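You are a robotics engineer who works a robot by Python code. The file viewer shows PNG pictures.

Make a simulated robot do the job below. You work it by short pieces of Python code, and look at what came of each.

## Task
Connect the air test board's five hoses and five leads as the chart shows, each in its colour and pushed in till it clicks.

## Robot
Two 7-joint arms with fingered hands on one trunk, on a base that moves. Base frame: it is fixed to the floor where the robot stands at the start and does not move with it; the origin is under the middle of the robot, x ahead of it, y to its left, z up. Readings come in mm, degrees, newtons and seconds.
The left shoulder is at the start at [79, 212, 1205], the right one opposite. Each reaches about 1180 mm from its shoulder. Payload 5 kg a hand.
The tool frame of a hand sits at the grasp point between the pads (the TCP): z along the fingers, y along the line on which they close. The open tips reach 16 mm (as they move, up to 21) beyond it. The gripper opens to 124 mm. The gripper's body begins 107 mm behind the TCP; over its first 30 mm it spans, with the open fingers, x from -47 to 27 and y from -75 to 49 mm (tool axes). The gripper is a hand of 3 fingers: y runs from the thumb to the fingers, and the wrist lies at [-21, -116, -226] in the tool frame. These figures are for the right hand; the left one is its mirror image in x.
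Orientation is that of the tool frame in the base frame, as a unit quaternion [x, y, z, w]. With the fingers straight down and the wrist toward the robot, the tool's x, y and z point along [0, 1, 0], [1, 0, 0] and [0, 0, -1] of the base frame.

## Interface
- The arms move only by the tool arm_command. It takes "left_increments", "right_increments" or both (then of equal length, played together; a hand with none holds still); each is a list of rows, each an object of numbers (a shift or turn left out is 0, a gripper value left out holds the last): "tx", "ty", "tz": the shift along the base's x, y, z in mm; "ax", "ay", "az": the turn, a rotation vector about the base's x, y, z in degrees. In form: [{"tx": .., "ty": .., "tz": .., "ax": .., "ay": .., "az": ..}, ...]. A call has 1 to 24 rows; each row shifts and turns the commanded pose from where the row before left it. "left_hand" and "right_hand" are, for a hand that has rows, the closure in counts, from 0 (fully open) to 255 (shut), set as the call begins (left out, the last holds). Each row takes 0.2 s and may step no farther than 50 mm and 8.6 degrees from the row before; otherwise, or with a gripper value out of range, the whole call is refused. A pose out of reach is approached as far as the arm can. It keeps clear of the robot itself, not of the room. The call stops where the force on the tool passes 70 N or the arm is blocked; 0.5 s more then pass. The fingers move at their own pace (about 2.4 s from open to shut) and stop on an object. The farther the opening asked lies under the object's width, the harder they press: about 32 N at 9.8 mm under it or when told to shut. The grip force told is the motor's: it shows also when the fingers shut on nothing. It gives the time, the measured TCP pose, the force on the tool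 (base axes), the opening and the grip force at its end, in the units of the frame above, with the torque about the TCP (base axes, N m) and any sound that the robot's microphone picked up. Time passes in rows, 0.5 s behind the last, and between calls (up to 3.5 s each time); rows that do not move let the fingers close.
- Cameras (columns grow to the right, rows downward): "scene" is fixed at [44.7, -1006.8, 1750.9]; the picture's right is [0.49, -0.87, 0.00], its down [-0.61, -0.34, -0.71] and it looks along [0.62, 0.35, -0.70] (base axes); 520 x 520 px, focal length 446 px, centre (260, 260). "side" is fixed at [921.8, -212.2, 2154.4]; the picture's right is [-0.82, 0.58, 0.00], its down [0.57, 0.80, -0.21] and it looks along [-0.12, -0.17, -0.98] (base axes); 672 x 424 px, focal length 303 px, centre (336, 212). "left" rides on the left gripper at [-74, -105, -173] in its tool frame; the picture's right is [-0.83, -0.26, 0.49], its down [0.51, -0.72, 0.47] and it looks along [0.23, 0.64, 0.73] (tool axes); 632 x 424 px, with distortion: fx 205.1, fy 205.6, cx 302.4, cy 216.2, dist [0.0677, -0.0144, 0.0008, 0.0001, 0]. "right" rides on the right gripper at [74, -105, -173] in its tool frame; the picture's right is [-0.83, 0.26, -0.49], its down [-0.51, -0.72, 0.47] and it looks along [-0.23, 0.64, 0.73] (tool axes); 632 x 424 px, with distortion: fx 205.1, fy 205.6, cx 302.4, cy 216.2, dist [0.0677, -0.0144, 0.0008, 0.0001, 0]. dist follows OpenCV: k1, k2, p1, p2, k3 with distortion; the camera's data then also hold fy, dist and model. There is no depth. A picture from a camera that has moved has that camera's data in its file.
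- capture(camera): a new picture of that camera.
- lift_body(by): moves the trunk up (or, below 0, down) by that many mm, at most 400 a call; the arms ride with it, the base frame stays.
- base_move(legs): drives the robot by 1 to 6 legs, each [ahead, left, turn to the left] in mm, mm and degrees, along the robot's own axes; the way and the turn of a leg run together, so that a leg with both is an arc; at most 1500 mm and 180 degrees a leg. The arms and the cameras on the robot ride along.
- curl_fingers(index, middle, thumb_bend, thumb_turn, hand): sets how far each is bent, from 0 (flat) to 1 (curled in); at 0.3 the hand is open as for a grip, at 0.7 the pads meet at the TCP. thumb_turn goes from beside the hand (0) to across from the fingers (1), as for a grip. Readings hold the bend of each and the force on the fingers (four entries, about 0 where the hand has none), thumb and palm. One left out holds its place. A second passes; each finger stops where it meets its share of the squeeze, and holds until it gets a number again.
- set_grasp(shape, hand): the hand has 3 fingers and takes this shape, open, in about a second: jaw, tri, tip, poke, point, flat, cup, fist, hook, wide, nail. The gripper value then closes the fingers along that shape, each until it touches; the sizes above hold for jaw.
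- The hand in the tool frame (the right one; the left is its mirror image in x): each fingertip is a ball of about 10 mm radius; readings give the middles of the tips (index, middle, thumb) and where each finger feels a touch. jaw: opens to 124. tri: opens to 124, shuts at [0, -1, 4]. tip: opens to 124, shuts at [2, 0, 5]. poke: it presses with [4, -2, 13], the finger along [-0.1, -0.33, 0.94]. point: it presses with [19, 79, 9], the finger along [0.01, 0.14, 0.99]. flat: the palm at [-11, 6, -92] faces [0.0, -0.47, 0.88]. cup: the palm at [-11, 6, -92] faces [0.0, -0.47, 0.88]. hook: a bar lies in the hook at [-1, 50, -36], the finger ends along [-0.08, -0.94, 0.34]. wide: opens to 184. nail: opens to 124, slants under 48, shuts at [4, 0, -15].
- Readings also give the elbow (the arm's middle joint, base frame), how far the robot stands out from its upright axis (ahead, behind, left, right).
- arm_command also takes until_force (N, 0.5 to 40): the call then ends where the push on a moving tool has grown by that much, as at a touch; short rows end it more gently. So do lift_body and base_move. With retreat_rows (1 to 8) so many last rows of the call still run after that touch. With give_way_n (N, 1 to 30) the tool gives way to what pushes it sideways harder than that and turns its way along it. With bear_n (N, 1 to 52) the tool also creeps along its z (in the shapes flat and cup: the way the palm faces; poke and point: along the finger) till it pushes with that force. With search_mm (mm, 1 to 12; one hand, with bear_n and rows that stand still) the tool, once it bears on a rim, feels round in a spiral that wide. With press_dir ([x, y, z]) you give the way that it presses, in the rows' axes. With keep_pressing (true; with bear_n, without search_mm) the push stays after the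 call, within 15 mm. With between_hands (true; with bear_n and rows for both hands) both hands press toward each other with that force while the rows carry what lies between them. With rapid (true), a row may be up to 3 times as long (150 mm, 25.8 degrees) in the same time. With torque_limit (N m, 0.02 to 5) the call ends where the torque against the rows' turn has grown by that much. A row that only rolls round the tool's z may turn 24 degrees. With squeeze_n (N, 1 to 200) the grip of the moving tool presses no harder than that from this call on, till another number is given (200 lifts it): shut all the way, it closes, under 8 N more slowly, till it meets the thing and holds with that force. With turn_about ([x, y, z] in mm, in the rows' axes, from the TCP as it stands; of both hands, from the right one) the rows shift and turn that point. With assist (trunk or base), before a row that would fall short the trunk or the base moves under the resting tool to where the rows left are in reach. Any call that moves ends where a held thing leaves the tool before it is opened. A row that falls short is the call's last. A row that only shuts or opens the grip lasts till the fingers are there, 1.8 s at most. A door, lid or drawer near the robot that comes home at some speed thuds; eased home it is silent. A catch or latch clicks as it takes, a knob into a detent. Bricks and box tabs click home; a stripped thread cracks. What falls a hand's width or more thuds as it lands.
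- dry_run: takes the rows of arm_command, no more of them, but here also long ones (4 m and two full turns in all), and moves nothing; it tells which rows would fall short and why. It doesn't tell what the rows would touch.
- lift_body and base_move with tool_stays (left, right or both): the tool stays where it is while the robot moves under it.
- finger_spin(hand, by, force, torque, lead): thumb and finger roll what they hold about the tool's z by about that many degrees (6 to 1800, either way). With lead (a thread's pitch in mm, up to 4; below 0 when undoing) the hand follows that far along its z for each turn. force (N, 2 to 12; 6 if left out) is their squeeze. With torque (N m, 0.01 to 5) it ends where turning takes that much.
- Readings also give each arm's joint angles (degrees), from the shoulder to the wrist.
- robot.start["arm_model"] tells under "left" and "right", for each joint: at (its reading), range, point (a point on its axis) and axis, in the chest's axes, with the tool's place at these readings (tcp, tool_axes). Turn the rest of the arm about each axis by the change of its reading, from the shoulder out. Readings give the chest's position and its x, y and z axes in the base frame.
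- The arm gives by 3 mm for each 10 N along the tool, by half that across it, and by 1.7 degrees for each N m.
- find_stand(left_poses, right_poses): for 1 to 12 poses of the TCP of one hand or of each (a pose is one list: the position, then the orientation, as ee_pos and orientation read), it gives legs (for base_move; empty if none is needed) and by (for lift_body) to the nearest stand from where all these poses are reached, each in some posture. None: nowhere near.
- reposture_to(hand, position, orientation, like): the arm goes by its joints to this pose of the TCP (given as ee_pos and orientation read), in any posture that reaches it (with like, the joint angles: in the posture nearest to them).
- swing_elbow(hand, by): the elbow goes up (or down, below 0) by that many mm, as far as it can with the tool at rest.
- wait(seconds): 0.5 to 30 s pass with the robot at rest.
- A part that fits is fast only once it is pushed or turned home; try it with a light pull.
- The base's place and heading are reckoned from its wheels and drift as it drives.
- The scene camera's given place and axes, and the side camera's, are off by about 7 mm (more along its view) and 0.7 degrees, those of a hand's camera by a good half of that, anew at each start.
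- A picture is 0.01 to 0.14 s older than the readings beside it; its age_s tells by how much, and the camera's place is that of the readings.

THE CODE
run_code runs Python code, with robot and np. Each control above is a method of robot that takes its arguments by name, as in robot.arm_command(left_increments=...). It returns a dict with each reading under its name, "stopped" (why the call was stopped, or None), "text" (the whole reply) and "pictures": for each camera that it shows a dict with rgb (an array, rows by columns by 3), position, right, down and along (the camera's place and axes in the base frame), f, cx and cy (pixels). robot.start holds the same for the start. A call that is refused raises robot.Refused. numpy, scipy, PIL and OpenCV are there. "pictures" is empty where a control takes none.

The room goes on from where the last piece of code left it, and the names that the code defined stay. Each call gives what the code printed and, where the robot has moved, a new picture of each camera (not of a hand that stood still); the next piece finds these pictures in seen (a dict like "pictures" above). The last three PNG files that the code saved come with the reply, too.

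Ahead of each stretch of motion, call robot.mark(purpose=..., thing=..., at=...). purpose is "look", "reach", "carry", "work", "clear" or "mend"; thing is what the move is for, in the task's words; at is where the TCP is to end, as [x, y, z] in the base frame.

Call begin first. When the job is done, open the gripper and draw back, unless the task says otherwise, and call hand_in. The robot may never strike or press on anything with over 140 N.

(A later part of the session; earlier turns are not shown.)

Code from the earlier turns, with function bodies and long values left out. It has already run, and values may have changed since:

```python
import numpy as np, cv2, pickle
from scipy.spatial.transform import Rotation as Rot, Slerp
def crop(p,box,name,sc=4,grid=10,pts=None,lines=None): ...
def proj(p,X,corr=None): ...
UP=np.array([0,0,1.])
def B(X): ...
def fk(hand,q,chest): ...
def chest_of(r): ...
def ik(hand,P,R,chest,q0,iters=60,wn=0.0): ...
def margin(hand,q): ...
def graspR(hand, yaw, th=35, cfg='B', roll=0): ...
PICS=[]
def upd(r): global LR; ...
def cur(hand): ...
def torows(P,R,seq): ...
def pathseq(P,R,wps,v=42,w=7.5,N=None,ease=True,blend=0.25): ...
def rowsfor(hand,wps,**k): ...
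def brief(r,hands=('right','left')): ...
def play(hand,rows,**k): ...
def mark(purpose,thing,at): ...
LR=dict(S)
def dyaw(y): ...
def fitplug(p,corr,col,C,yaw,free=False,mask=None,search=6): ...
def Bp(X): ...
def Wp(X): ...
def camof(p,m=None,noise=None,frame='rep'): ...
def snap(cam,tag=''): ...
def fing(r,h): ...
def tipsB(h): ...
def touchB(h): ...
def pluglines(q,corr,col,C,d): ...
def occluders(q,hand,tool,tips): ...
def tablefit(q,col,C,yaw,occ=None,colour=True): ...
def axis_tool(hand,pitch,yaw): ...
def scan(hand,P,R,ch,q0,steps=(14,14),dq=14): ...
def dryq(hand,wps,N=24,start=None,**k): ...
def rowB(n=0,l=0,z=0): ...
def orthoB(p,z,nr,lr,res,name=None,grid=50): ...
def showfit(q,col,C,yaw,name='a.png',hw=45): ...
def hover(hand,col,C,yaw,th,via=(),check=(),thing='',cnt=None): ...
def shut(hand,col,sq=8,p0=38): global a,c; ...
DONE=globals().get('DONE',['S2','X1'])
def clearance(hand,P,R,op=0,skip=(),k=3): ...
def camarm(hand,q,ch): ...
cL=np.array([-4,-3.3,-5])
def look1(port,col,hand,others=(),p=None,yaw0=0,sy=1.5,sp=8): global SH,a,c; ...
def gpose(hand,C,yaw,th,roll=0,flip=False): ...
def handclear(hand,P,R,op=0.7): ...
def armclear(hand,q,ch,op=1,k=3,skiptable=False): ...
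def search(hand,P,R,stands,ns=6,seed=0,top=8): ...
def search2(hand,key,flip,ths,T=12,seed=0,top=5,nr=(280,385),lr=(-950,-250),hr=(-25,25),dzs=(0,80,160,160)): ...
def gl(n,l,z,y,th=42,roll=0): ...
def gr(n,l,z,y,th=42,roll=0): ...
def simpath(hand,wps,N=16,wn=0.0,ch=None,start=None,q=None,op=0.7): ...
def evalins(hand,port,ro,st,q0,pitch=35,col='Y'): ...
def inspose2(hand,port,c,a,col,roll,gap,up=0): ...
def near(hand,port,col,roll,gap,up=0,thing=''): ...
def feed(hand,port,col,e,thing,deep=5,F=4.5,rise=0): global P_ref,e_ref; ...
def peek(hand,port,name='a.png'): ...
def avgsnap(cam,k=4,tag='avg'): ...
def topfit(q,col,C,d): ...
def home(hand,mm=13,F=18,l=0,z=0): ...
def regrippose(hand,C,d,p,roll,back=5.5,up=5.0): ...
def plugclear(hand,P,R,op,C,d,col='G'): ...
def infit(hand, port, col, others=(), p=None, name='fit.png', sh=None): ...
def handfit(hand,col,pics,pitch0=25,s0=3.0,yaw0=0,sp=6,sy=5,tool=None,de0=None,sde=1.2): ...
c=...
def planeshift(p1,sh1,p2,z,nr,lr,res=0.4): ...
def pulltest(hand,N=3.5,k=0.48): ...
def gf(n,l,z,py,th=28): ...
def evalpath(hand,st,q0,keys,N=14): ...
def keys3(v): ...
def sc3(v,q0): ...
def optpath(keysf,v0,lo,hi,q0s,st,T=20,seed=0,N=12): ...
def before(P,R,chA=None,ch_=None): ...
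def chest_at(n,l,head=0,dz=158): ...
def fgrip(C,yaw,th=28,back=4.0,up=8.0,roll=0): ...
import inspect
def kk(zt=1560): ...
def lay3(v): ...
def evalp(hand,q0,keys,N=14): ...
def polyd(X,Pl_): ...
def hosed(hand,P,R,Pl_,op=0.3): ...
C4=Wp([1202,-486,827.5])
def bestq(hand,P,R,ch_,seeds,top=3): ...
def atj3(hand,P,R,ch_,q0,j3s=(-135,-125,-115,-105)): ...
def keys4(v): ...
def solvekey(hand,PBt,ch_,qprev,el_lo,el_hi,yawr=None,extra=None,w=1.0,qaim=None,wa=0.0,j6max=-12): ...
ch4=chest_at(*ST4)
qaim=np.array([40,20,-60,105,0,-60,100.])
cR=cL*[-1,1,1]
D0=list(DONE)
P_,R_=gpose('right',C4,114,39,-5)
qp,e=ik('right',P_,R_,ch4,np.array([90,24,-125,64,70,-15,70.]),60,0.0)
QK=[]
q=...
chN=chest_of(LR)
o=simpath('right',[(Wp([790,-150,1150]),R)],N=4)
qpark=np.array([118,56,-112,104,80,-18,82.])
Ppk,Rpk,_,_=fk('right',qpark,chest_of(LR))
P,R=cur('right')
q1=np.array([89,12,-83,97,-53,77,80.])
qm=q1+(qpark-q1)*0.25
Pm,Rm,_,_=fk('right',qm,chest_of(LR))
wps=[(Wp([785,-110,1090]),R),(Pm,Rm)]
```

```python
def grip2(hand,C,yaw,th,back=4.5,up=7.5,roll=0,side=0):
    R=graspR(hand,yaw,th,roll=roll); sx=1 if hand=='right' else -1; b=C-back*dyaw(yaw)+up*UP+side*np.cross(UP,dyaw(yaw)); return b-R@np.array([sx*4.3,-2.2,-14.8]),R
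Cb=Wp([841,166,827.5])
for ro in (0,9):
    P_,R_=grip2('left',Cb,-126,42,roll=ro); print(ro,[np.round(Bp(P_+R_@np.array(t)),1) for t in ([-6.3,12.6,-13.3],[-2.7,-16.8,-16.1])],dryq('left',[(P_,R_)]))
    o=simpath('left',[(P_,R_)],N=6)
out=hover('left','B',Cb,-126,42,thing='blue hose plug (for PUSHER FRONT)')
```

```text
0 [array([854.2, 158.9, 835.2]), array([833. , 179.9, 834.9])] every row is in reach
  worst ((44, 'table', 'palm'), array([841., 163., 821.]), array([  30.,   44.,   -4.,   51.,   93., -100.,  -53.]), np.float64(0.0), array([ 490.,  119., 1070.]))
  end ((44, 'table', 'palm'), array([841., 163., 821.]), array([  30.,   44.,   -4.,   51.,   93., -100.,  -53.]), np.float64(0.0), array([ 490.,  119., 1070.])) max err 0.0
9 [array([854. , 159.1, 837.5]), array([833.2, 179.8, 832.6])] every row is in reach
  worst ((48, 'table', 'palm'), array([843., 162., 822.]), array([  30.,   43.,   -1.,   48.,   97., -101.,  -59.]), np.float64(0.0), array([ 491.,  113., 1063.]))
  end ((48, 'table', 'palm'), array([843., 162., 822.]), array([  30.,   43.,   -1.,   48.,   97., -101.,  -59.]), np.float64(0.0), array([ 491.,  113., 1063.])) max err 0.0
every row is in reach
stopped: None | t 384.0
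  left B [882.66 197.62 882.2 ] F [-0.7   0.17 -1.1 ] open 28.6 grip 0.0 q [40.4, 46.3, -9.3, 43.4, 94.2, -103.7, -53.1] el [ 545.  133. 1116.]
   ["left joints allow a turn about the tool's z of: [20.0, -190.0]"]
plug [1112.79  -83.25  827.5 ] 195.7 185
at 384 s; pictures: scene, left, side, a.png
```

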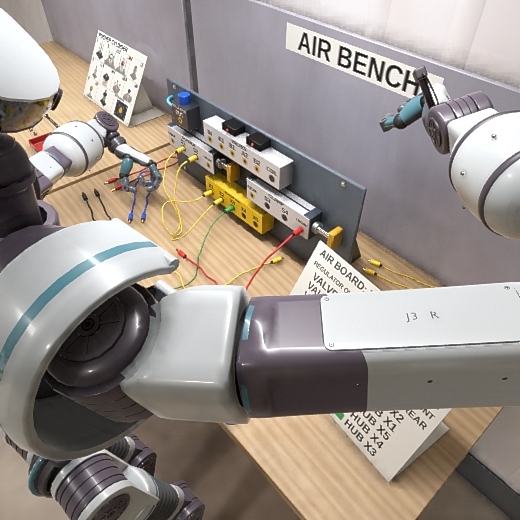

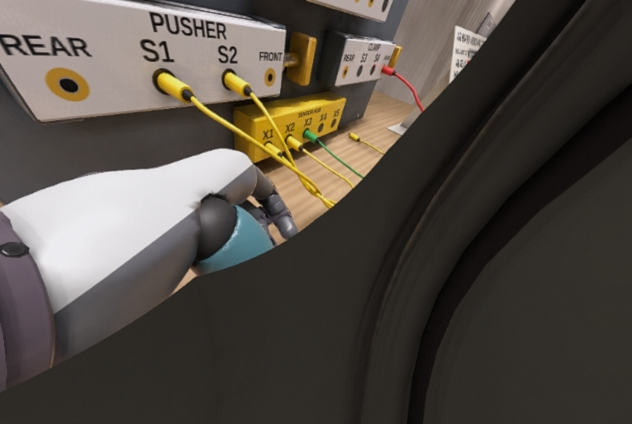

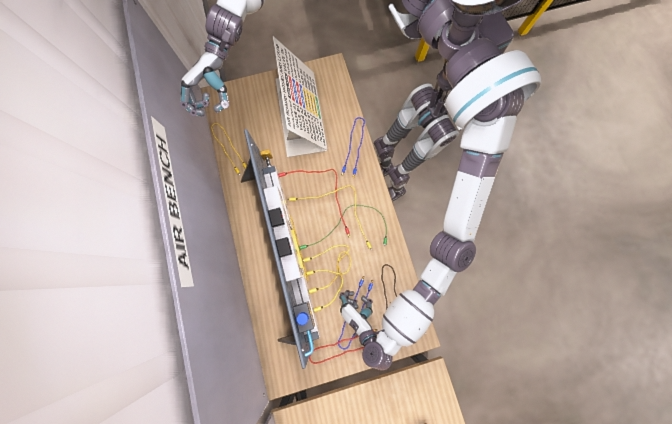

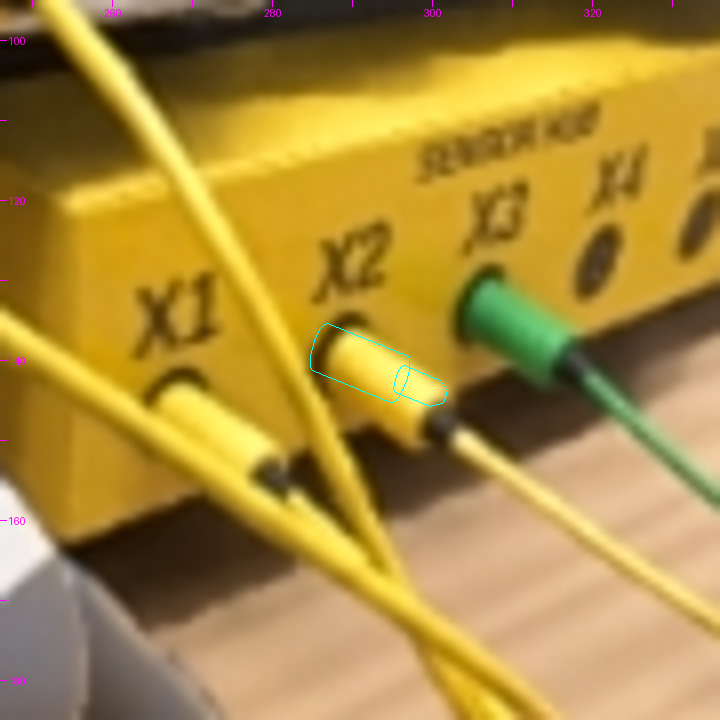

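```python
chN=chest_of(LR); q=np.array(LR['left_joint angles']); P,R=cur('left'); print(camarm('left',q,chN))
for k,q_,el in scan('left',P,R,chN,q,(7,7),14): print(k,np.round(q_),np.round(el),camarm('left',q_,chN),round(margin('left',q_)),armclear('left',q_,chN,0.5,1,True))
ps=avgsnap('scene',4,'s'); pd_=avgsnap('side',4,'s')
for p_,nm_ in ((ps,'a.png'),(pd_,'b.png')):
    q_=camof(p_); C,y_,s=fitplug(q_,None,'B',Cb,-126,search=5); C_b,y_b,s2=fitplug(q_,None,'B',Wp([809,192,827.5]),-126,search=5); print(Bp(C),y_,s,Bp(C_b),y_b,s2)
    u=proj(q_,Cb); crop(q_,(int(u[0])-22,int(u[1])-22,int(u[0])+22,int(u[1])+22),nm_,16,lines=pluglines(q_,None,'B',C,dyaw(y_))+pluglines(q_,None,'B',C_b,dyaw(y_b)))
```

```text
(99, 42)
-6 [  47.   27.   42.   44.   36. -123.  -63.] [ 620.   45. 1072.] (102, 33) -8 [(84, 'pusher', 'palm')]
-5 [  45.   30.   34.   44.   46. -121.  -60.] [ 602.   58. 1071.] (102, 34) -6 [(84, 'pusher', 'palm')]
-4 [  43.   33.   26.   44.   56. -118.  -57.] [ 584.   73. 1072.] (101, 36) -3 [(84, 'pusher', 'palm')]
-3 [  41.   36.   18.   44.   66. -115.  -55.] [ 567.   89. 1077.] (101, 37) 0 [(84, 'pusher', 'palm')]
-2 [  40.   39.    9.   44.   76. -111.  -54.] [ 553.  105. 1086.] (100, 39) 4 [(84, 'pusher', 'palm')]
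-1 [  40.   43.    0.   44.   85. -107.  -53.] [ 540.  121. 1098.] (100, 41) 8 [(84, 'pusher', 'palm')]
0 [  40.   46.   -9.   44.   94. -104.  -53.] [ 531.  137. 1113.] (99, 42) 11 [(84, 'pusher', 'palm')]
1 [  41.   50.  -19.   44.  103. -100.  -54.] [ 525.  151. 1130.] (98, 44) 15 [(84, 'pusher', 'palm')]
2 [ 43.  53. -29.  44. 111. -97. -55.] [ 521.  163. 1147.] (98, 45) 18 [(84, 'pusher', 'palm')]
3 [ 46.  55. -39.  44. 119. -94. -56.] [ 521.  173. 1165.] (97, 46) 21 [(84, 'pusher', 'palm')]
4 [ 50.  57. -50.  44. 126. -91. -58.] [ 523.  181. 1183.] (97, 47) 24 [(84, 'pusher', 'palm')]
5 [ 54.  59. -61.  44. 133. -89. -60.] [ 526.  187. 1200.] (96, 48) 26 [(84, 'pusher', 'palm')]
6 [ 59.  60. -72.  44. 140. -87. -62.] [ 532.  192. 1216.] (96, 49) 24 [(84, 'pusher', 'palm')]
[846.29 171.   827.5 ] -128.6552279873562 0.9082035648731269 [812.92 196.31 827.5 ] -125.95338459921923 0.9229494219471993
[842.67 165.74 827.5 ] -134.05816766733153 0.9593966582110643 [809.65 191.48 827.5 ] -128.42769770972836 0.9561318818705483
at 384 s; pictures: a.png, b.png
```

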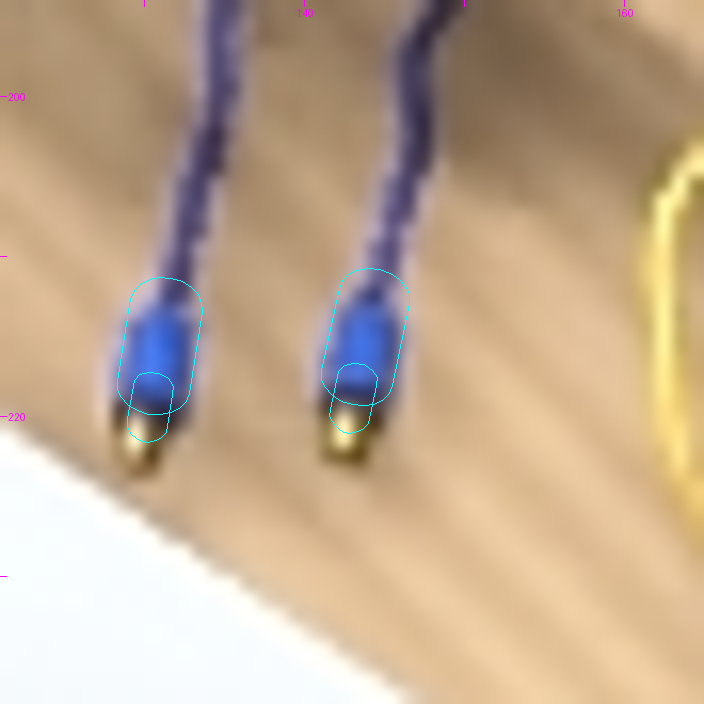

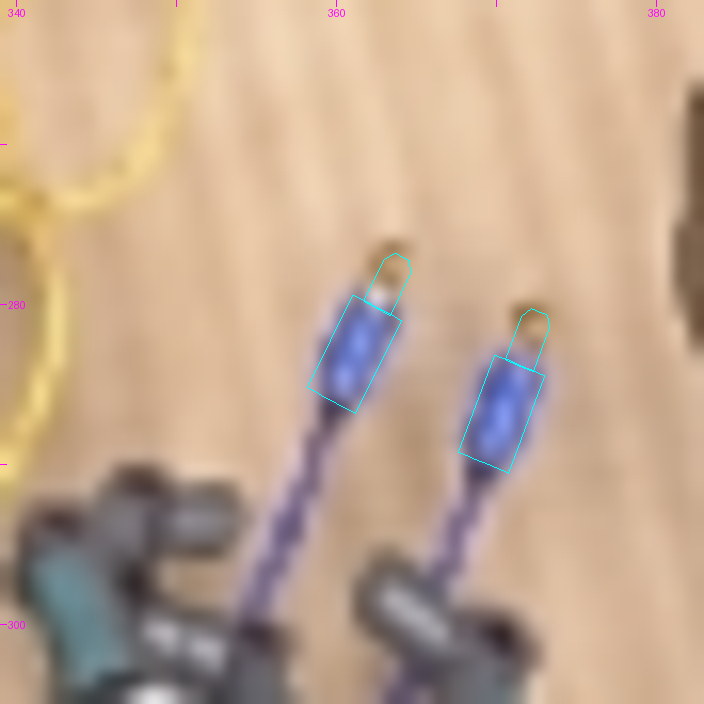

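```python
def descend2(hand,C,yaw,th,cnt=None,F=5,**k):
    Pg,Rg=grip2(hand,C,yaw,th,**k); d=dyaw(yaw)
    rows=rowsfor(hand,[(Pg-8*d+UP*16,Rg),(Pg,Rg)],v=12,w=4,blend=0.2)
    r=play(hand,rows,until_force=F,**({hand+'_hand':cnt} if cnt else {})); e=B(cur(hand)[0]-Pg); print('  off',e,'tips',tipsB(hand),'ff',r[hand+'_finger forces']); return Pg,Rg
Cb=Wp([841.5,165.8,827.5])
mark('reach','blue hose plug (for PUSHER FRONT)',Cb)
Pg,Rg=descend2('left',Cb,-127,42,cnt=203,back=4.0,up=6.8,roll=-6)
pd_=avgsnap('side',4,'s'); q_=camof(pd_); u=proj(q_,Cb); P,R=cur('left')
crop(q_,(int(u[0])-18,int(u[1])-18,int(u[0])+18,int(u[1])+18),'b.png',20,lines=pluglines(q_,None,'B',Cb,dyaw(-127)),pts=[proj(q_,P+R@np.array(t)) for t in LR['left_fingertips']])
```

```text
stopped: stopped in row 9 (left hand): the force on the tool changed by as much as was asked; the commanded pose now lies on the row's line, as far along as the tool got | t 388.0
  left B [853.17 160.91 824.2 ] F [ 0.45 -1.22  2.9 ] open 25.6 grip 0.0 q [32.2, 46.3, -11.1, 52.5, 92.6, -98.2, -48.5] el [ 505.  126. 1086.]
   ['left_touch: [-, -, [4.9, -40.5, -13.1]]', "left joints allow a turn about the tool's z of: [30.0, -190.0]", "stopped in row 9 (left hand): the force on the tool changed by as much as was asked; the commanded pose now lies on the row's line, as far along as the tool got"]
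  off [0.24 0.67 3.93] tips [[862.9, 155.1, 836.1], [869.2, 201.8, 858.9], [829.1, 183.2, 840.4]] ff [0.0, 0.1, 0.1, 0.0, 2.8, 0.1]
at 388 s; pictures: scene, left, side, b.png
```

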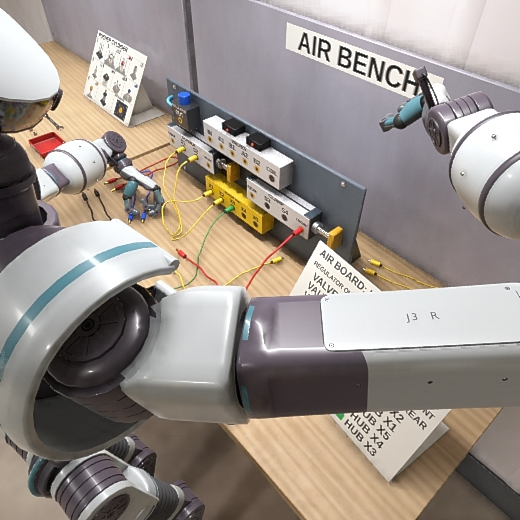

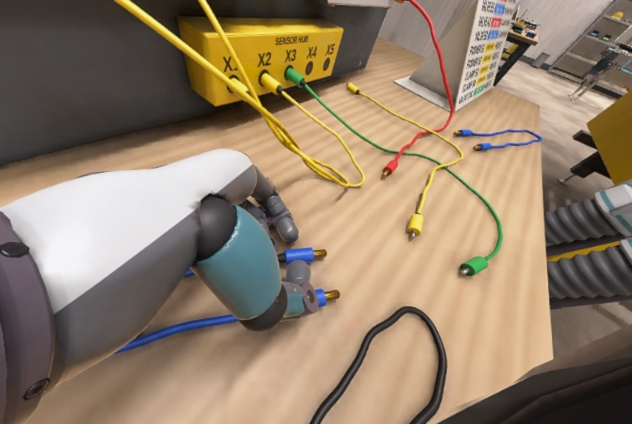

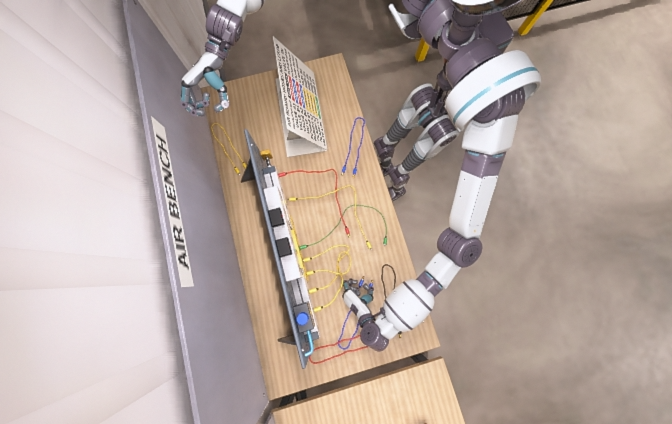

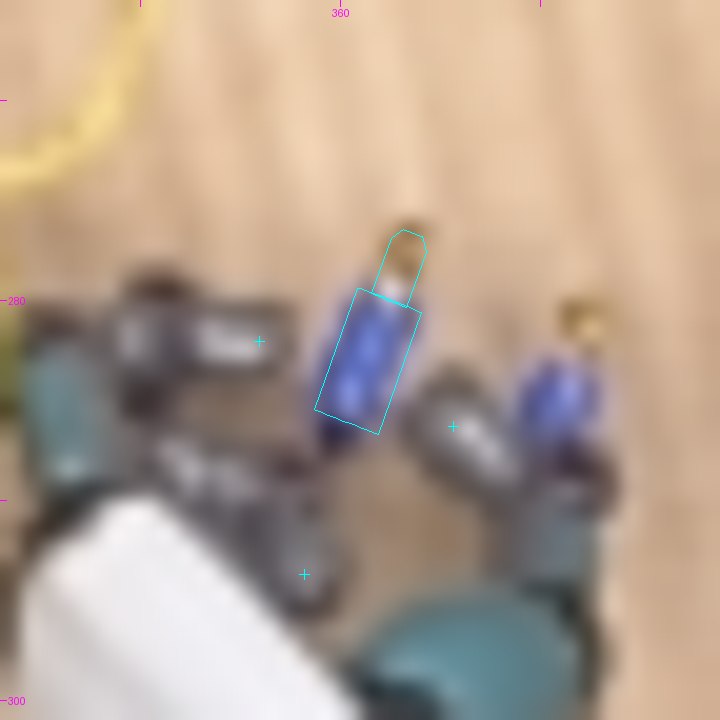

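```python
p=snap('left','pre'); q=camof(p); oc=occluders(q,'left',cur('left'),LR['left_fingertips'])
C,y_,s=tablefit(q,'B',Cb,-127,oc,colour=False); print(Bp(C),y_,s); showfit(q,'B',C,y_)
P,R=cur('left'); print((C-P)@R, LR['left_fingertips'], touchB('left'))
```

```text
[839.79 162.41 827.5 ] -128.04275812443558 387.57492424986185
[-3.46 -0.25 -1.33] [[-5.0, 21.5, -15.0], [12.6, -3.9, -57.3], [-2.7, -22.6, -15.9]] [None, None, [816.4, 197.3, 835.4]]
at 388 s; pictures: a.png
```

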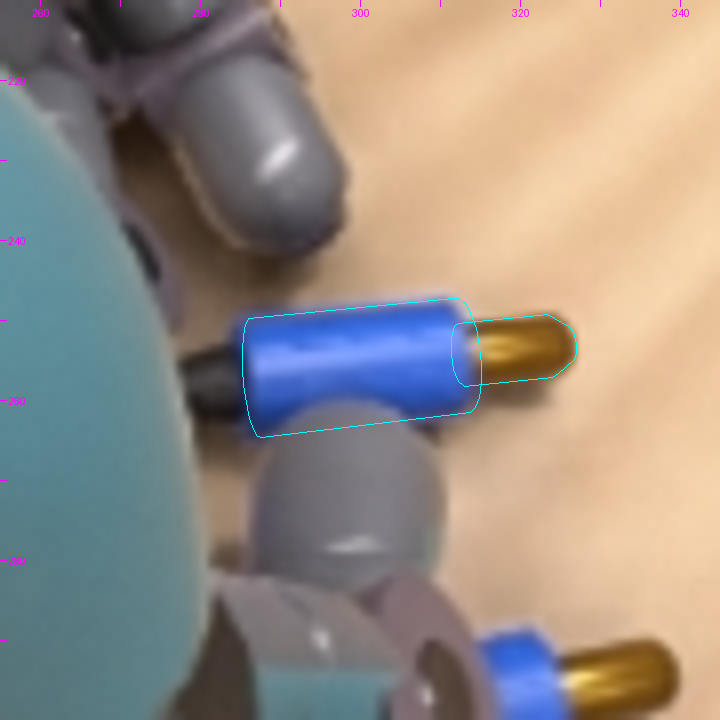

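```python
Cb=C; Pg,Rg=grip2('left',Cb,-128,42,back=4.5,up=7.0,roll=-9.5,side=1.0)
rows=rowsfor('left',[(Pg+UP*4.5,Rg),(Pg,Rg)],v=2.2,w=1.5,blend=0.1,ease=False); print(len(rows))
r=play('left',rows,left_hand=213,until_force=5); print(B(cur('left')[0]-Pg),tipsB('left'),touchB('left')); fing(r,'left')
```

```text
4
stopped: None | t 389.2
  left B [850.58 157.82 821.6 ] F [-0.93 -0.66  2.8 ] open 21.0 grip 0.0 q [33.1, 46.1, -12.7, 52.3, 91.1, -99.1, -47.6] el [ 508.  126. 1086.]
   ['left_touch: [-, [25.1, 41.4, -28.6], [8.5, -47.3, -14.6]]', "left joints allow a turn about the tool's z of: [30.0, -190.0]"]
[-1.02  0.64  1.15] [[860.3, 151.6, 831.9], [867.2, 197.7, 855.7], [828.6, 178.9, 839.2]] [None, [894.2, 164.8, 819.6], [812.0, 201.8, 834.2]]
  tips [[-4.4, 21.2, -14.6], [12.5, -5.3, -56.5], [-3.4, -21.2, -16.4]] ff [0.0, 2.6, 0.0, 0.0, 1.0, 0.0] bend [0.72, 0.93, 0.5, 1.0] mom [ 0.04 -0.09  0.  ]
at 389 s; pictures: scene, left, side
```

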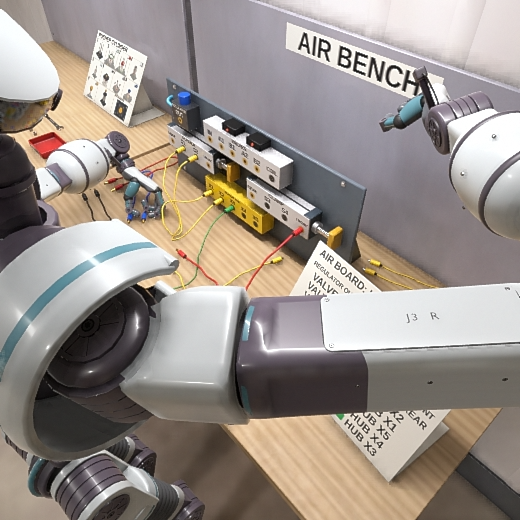

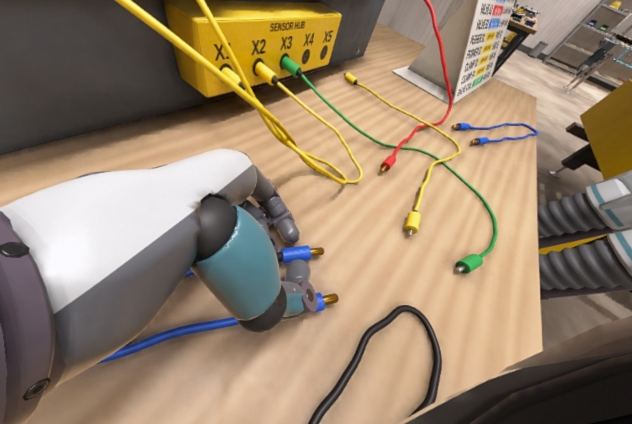

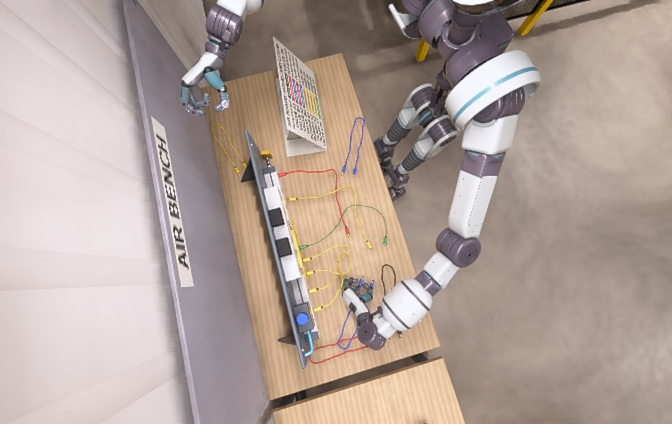

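```python
shut('left','B',11,42); print(LR['left_touch'])
```

```text
stopped: None | t 390.9
  left B [850.83 158.02 821.4 ] F [ 0.44 -0.05  2.2 ] open 6.1 grip 11.2 q [33.2, 46.1, -12.8, 52.4, 91.0, -99.1, -47.5] el [ 508.  126. 1086.]
   ['left_mean force: [-0.28, -0.18, 3.69]', 'left_touch: [[-0.8, 4.8, -6.1], -, [-1.1, -8.9, -6.9]]', 'right_mean force: [0.06, 0.02, -0.04]', "left joints allow a turn about the tool's z of: [30.0, -190.0]"]
  tips [[-7.3, 12.4, -13.6], [12.8, -5.0, -65.1], [-3.9, -15.7, -15.6]] ff [9.2, 0.0, 0.0, 0.0, 12.1, 0.0] bend [0.74, 0.98, 0.5, 1.0] mom [ 0.11  0.08 -0.01]
  tips [[852.1, 154.8, 834.2], [872.4, 201.7, 861.5], [832.6, 175.1, 838.0]] touch [[844.9, 160.3, 825.6], None, [834.5, 168.8, 828.6]]
in hand: centre [-3.35 -2.26 -5.52] pitch 41.3 yaw -2.1 along 4.3 dy -0.45 h 8.3 (prior 6.8) score 320
[[-0.8, 4.8, -6.1], None, [-1.1, -8.9, -6.9]]
at 391 s; pictures: scene, left, side, fit.png
```

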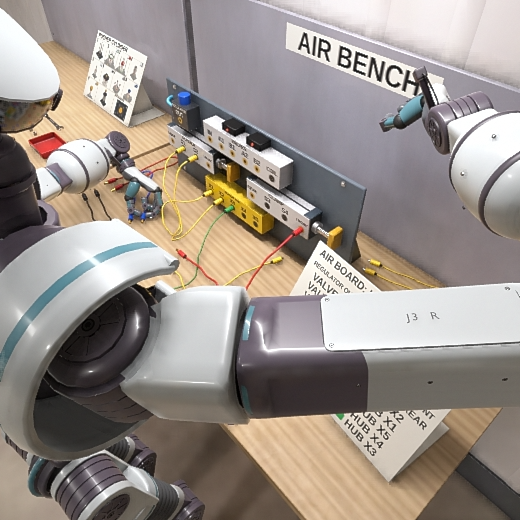

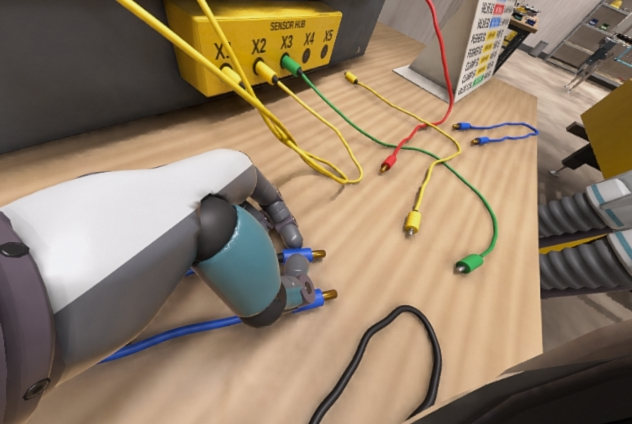

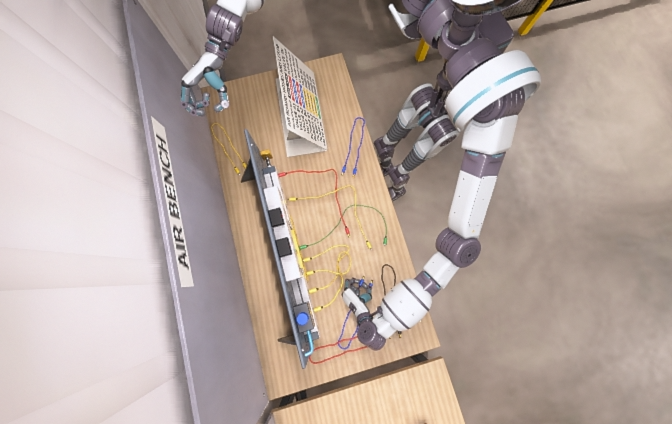

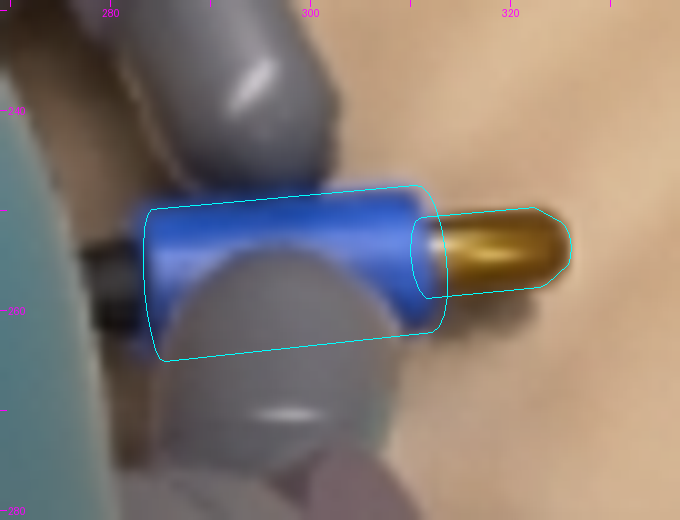

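```python
P,R=cur('left'); a_est=axis_tool('left',27,-2)
Pi,Ri=inspose2('left','PF',c,a_est,'B',3,28)
wps=[(P+UP*25,R),gl(845,165,900,-118,40,-5),gl(850,150,960,-70,35)]
rest=[gl(900,105,990,-25,30),(Pi,Ri)]
print(dryq('left',wps+rest)); o=simpath('left',wps+rest,N=14,op=0.1)
print([ (x[2].tolist(),camarm('left',x[2],chest_of(LR))) for x in o[::3]])
mark('carry','blue hose to PUSHER FRONT',Pi)
r=play('left',[rowB(0,0,3),rowB(0,0,6)]+torows(P+UP*9,R,pathseq(P+UP*9,R,wps,v=22,w=6)),left_hand=255,squeeze_n=23); fing(r,'left')
pd_=snap('side','s'); orthoB(pd_,825,(600,1150),(-200,500),0.7,'a.png',50)
```

```text
every row is in reach
  worst ((49, 'pusher', 'index'), array([993.,  72., 975.]), array([ 23.,  29.,  -7., 111.,  -5., -99.,  99.]), np.float64(0.0), array([479.,  16., 981.]))
  end ((49, 'pusher', 'index'), array([993.,  72., 975.]), array([ 23.,  29.,  -7., 111.,  -5., -99.,  99.]), np.float64(0.0), array([479.,  16., 981.])) max err 0.0
[([28.0, 49.0, -7.0, 62.0, 95.0, -97.0, -40.0], (85, 65)), ([5.0, 53.0, 11.0, 86.0, 96.0, -73.0, -14.0], (34, 102)), ([-11.0, 52.0, 21.0, 106.0, 74.0, -52.0, 24.0], (-37, 101)), ([-5.0, 45.0, 15.0, 120.0, 32.0, -65.0, 69.0], (-91, 58)), ([16.0, 34.0, -2.0, 117.0, 3.0, -92.0, 93.0], (-98, 44))]
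stopped: None | t 394.4
  left B [862.58 145.84 958.  ] F [-0.33  0.31 -0.4 ] open 4.4 grip 10.9 q [-8.6, 49.5, 22.8, 103.5, 78.7, -56.9, 14.6] el [ 277.  125. 1081.]
   ['left_touch: [[0.0, 5.2, -5.6], -, [0.8, -9.9, -4.9]]', "left joints allow a turn about the tool's z of: [180.0, -160.0]"]
  tips [[-6.3, 12.4, -13.9], [13.9, -1.8, -72.2], [-3.4, -16.8, -15.5]] ff [11.0, 0.0, 0.1, 0.1, 11.6, 0.1] bend [0.74, 1.0, 0.5, 1.0] mom [ 0.02 -0.06 -0.01]
at 394 s; pictures: scene, left, side, a.png
```

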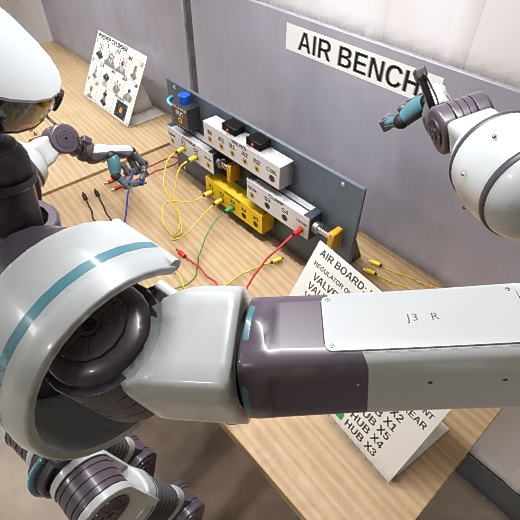

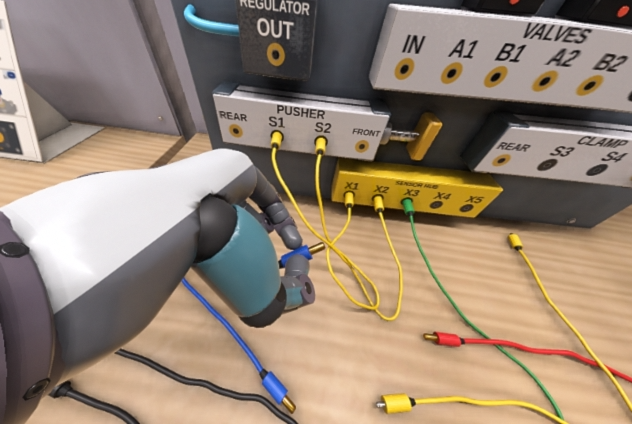

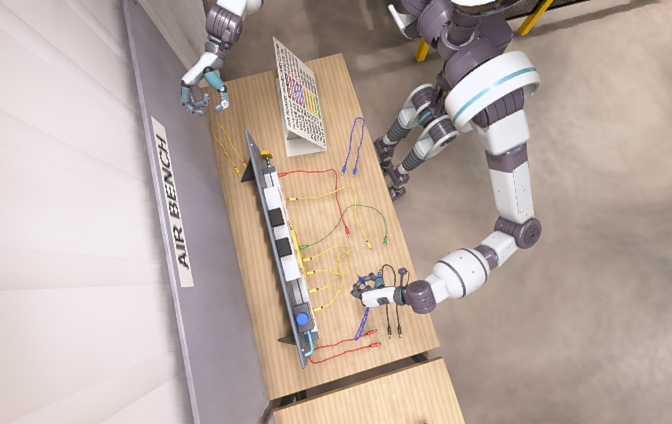

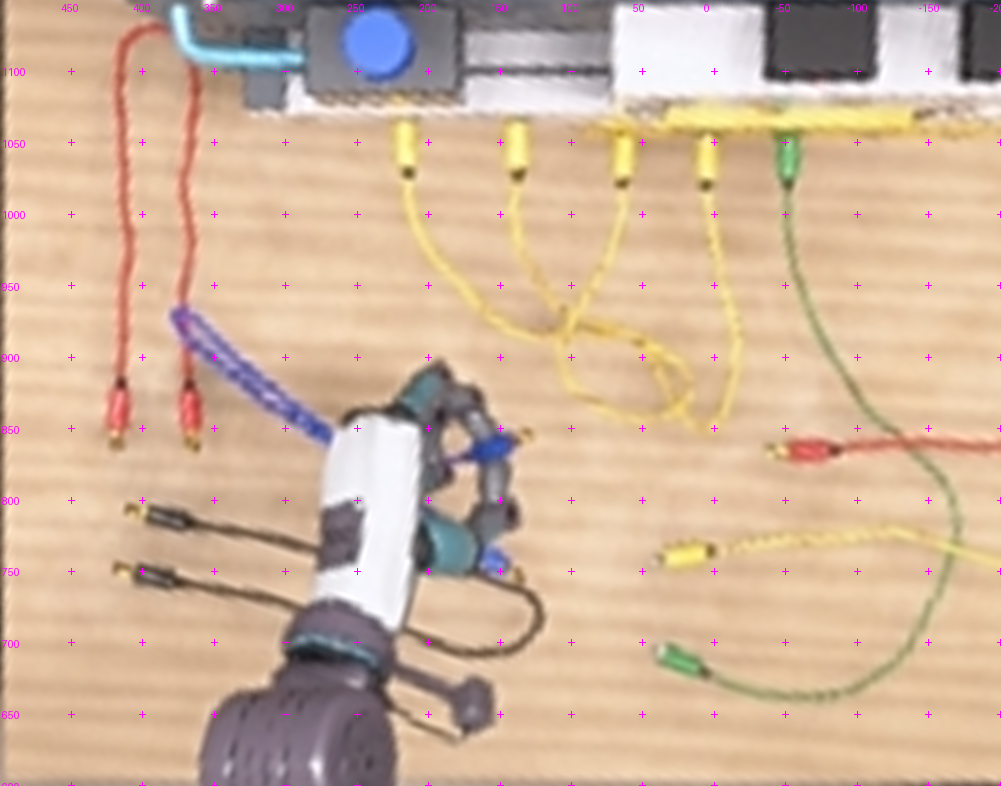

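```python
p=snap('left','mid'); c,a=handfit('left','B',[p],pitch0=30,s0=3.5,sp=10,sy=8); print(LR['text'])
crop(p,(240,200,380,320),'a.png',7)
```

```text
in hand: centre [-2.46 -2.97 -6.25] pitch 16.1 yaw 5.3 along 0.0 dy -0.77 h 8.8 (prior 6.8) score 489
clock: 394.4
left_ee_pos: [859.6, -162.5, 958.0]
left_orientation: [0.675, 0.673, -0.214, 0.215]
left_force: [-0.2, 0.4, -0.4]
left_moment: [0.0, -0.06, -0.01]
left_opening: 4.4
left_grip_force: 10.9
left_shape: nail
left_bend: [0.74, 1.0, 0.5, 1.0]
left_finger forces: [11.0, 0.0, 0.1, 0.1, 11.6, 0.1]
left_fingertips: [[-6.3, 12.4, -13.9], [13.9, -1.8, -72.2], [-3.4, -16.8, -15.5]]
left_touch: [[0.0, 5.2, -5.6], -, [0.8, -9.9, -4.9]]
left_joint angles: [-8.6, 49.5, 22.8, 103.5, 78.7, -56.9, 14.6]
left_elbow: [302.8, 21.2, 1081.0]
right_ee_pos: [951.1, -843.0, 1307.6]
right_orientation: [0.709, 0.544, 0.391, -0.221]
right_force: [0.2, 0.2, 0.1]
right_moment: [-0.03, 0.02, 0.02]
right_opening: 28.1
right_grip_force: 0.2
right_shape: nail
right_bend: [0.71, 0.93, 0.5, 1.0]
right_finger forces: [0.1, 0.0, 0.0, 0.0, 0.1, 0.0]
right_fingertips: [[4.1, 24.3, -15.6], [-12.3, -4.1, -56.9], [3.4, -25.1, -16.0]]
right_joint angles: [113.9, 56.7, -106.3, 104.0, 79.0, -20.4, 81.1]
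right_elbow: [383.3, -1199.4, 1448.2]
left joints allow a turn about the tool's z of: [180.0, -160.0]
trunk travel left (down, up): [-560.0, 3.0]
robot x, y, heading: [224.6, -561.6, -12.5]
stands out: [840.0, 260.0, 734.0, 681.0]
chest position: [213.1, -556.0, 1377.5]
chest axes: [[0.9677, -0.2115, -0.1374], [0.2135, 0.9769, 0.0], [0.1343, -0.0294, 0.9905]]
at 395 s; pictures: fit.png, a.png
```

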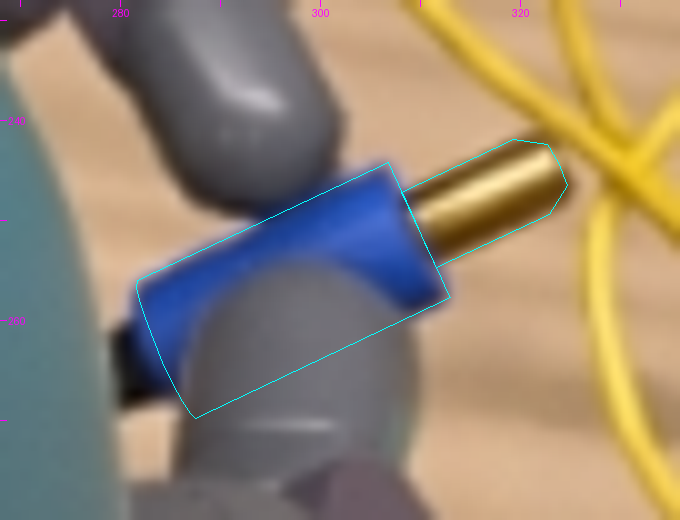

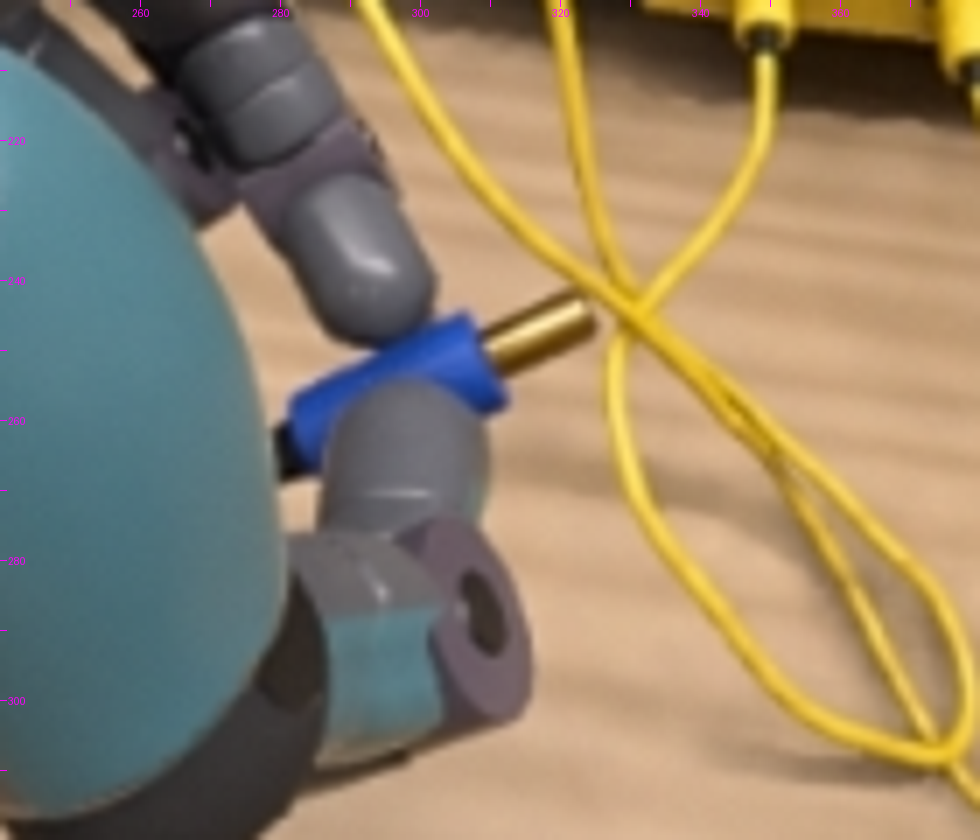

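```python
a_est=axis_tool('left',18,3)
Pi,Ri=inspose2('left','PF',c,a_est,'B',8,30,up=4)
wps=[gl(890,125,1000,-38,30),gl(940,85,1000,-12,25),(Pi,Ri)]
print(dryq('left',wps)); o=simpath('left',wps,N=8,op=0.1)
Pe,Re=inspose2('left','PF',c,a_est,'B',8,-15); print(clearance('left',Pe,Re,0,k=5))
r=play('left',rowsfor('left',wps,v=20,w=6)); fing(r,'left')
e=look1('PF','B','left',('PR','IN','A1','OUT'),yaw0=2,sy=3)
pd_=snap('side','s'); orthoB(pd_,825,(600,1150),(-200,500),0.7,'a.png',50)
```

```text
every row is in reach
  worst ((46, 'pusher', 'index'), array([992.,  72., 972.]), array([  24.,   32.,   -6.,  110.,    5., -100.,   93.]), np.float64(0.0), array([484.,  35., 993.]))
  end ((46, 'pusher', 'index'), array([992.,  72., 972.]), array([  24.,   32.,   -6.,  110.,    5., -100.,   93.]), np.float64(0.0), array([484.,  35., 993.])) max err 0.0
[(1.0, 'pusher', 'index'), (8.3, 'S2', 'index'), (19.7, 'sol', 'cam'), (21.6, 'valves', 'thumb'), (34.2, 'reg', 'index')]
stopped: None | t 398.3
  left B [1004.7   69.5  972.2] F [-0.35  0.94 -0.5 ] open 4.0 grip 10.1 q [24.0, 28.9, -3.6, 109.5, 2.8, -100.6, 90.1] el [501.  18. 982.]
   ['left_touch: [[0.1, 5.3, -5.7], -, [0.9, -8.2, -5.1]]', "left joints allow a turn about the tool's z of: [100.0, -170.0]"]
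  tips [[-6.1, 12.3, -12.5], [14.2, -2.1, -71.1], [-3.8, -15.9, -16.3]] ff [10.5, 0.1, 0.0, 0.1, 10.2, 0.0] bend [0.74, 1.0, 0.5, 1.0] mom [ 0.01  0.01 -0.02]
in hand: centre [-2.85 -2.72 -6.38] pitch 16.0 yaw 5.3 along 0.2 dy -0.94 h 8.3 (prior 6.8) score 413
  board shift [ 0.08 -0.23  0.04] {'PF': [-0.1, 0.1], 'PR': [-0.4, 1.0], 'IN': [0.1, -0.1], 'A1': [0.5, -0.6], 'OUT': [-0.2, 0.6]}
  touch mid [ 0.5  -1.45 -5.4 ] tip - port [-29.39   2.27   0.7 ] aim left 2.7 up 5.4 ray [ 0.14  0.38 -0.91]
at 398 s; pictures: scene, left, side, fit.png, a.png
```

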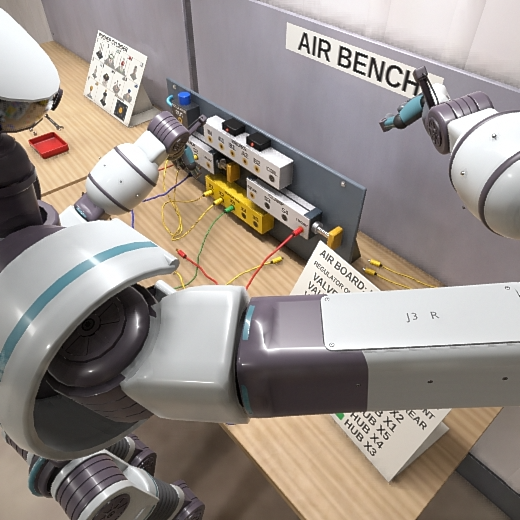

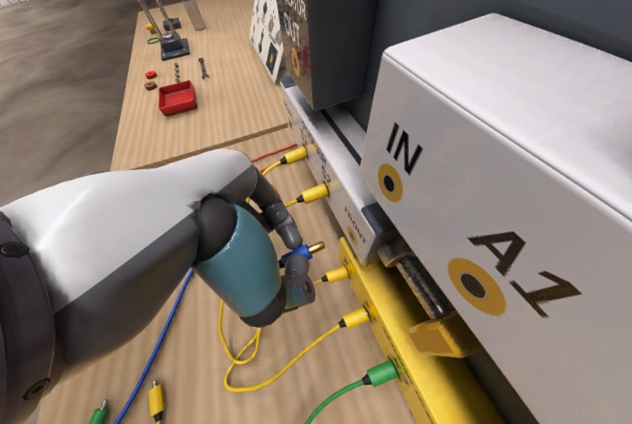

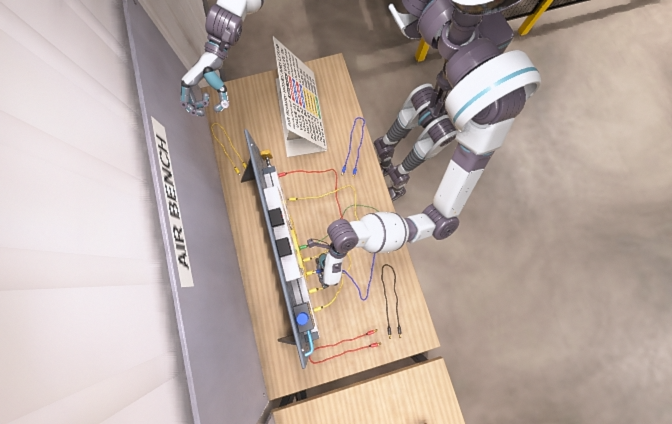

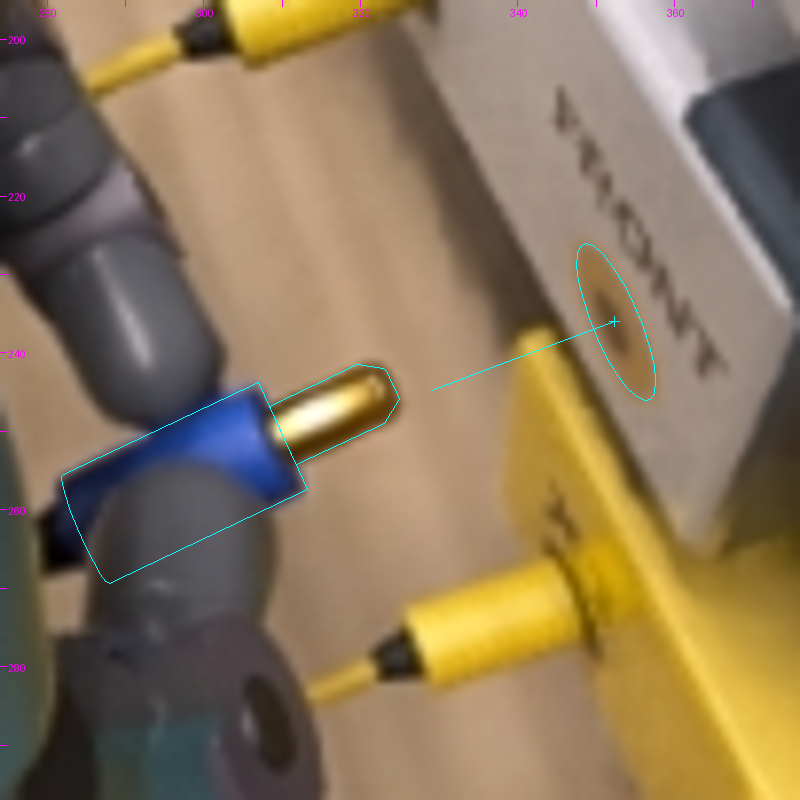

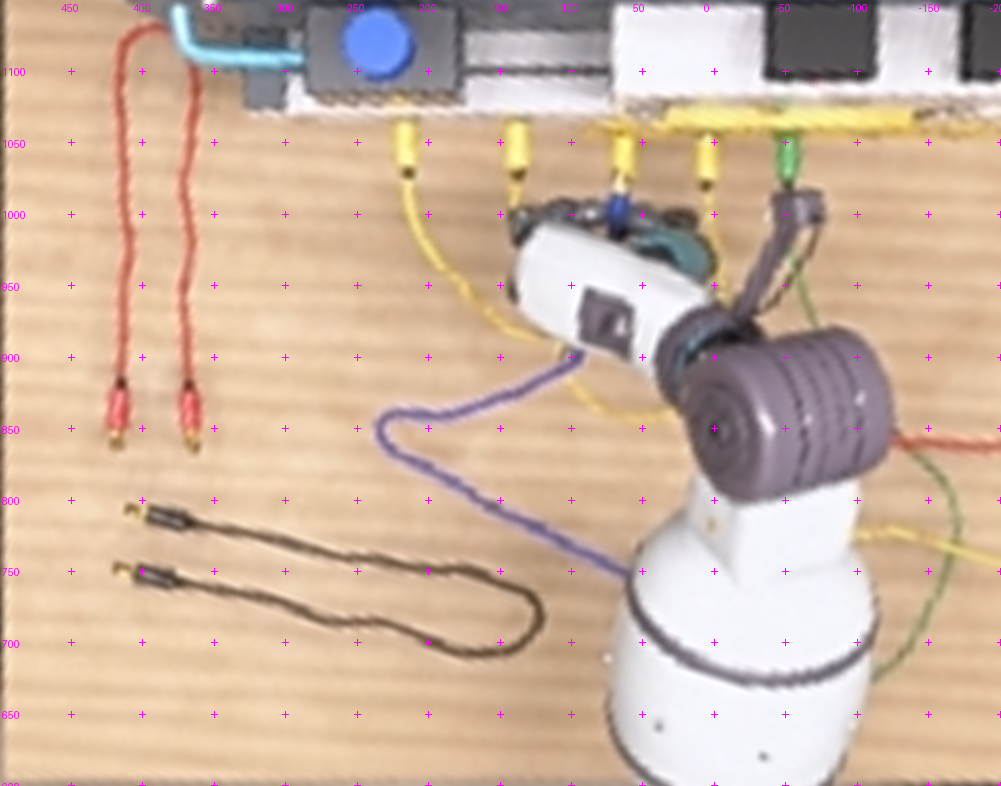

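```python
p1=PICS[-1] if isinstance(PICS,list) else None; SH0=SH.copy()
r=near('left','PF','B',8,6,up=1,thing='blue hose into PUSHER FRONT')
e=look1('PF','B','left',('PR','IN','A1','OUT'),yaw0=4,sy=2); print(B(SH0),B(SH))
```

```text
stopped: None | t 399.7
  left B [1027.42   68.31  974.2 ] F [ 0.58  0.75 -1.1 ] open 4.0 grip 10.9 q [28.9, 29.4, -6.6, 104.8, 4.5, -102.4, 86.6] el [534.  20. 999.]
   ['left_touch: [[0.0, 4.7, -6.2], -, [0.7, -8.9, -5.4]]', "left joints allow a turn about the tool's z of: [270.0, -20.0]"]
in hand: centre [-2.86 -2.75 -6.41] pitch 15.9 yaw 5.5 along 0.2 dy -0.97 h 8.3 (prior 6.8) score 372
  board shift [ 0.35 -0.65  0.05] {'PF': [-0.0, 0.5], 'IN': [0.0, -0.6], 'A1': [0.1, -0.5]}
  touch mid [ 0.35 -2.1  -5.8 ] tip - port [-6.36 -0.06  0.7 ] aim left -0.2 up 1.3 ray [ 0.1   0.38 -0.92]
[ 0.08 -0.23  0.04] [ 0.35 -0.65  0.05]
at 400 s; pictures: scene, left, side, fit.png
```

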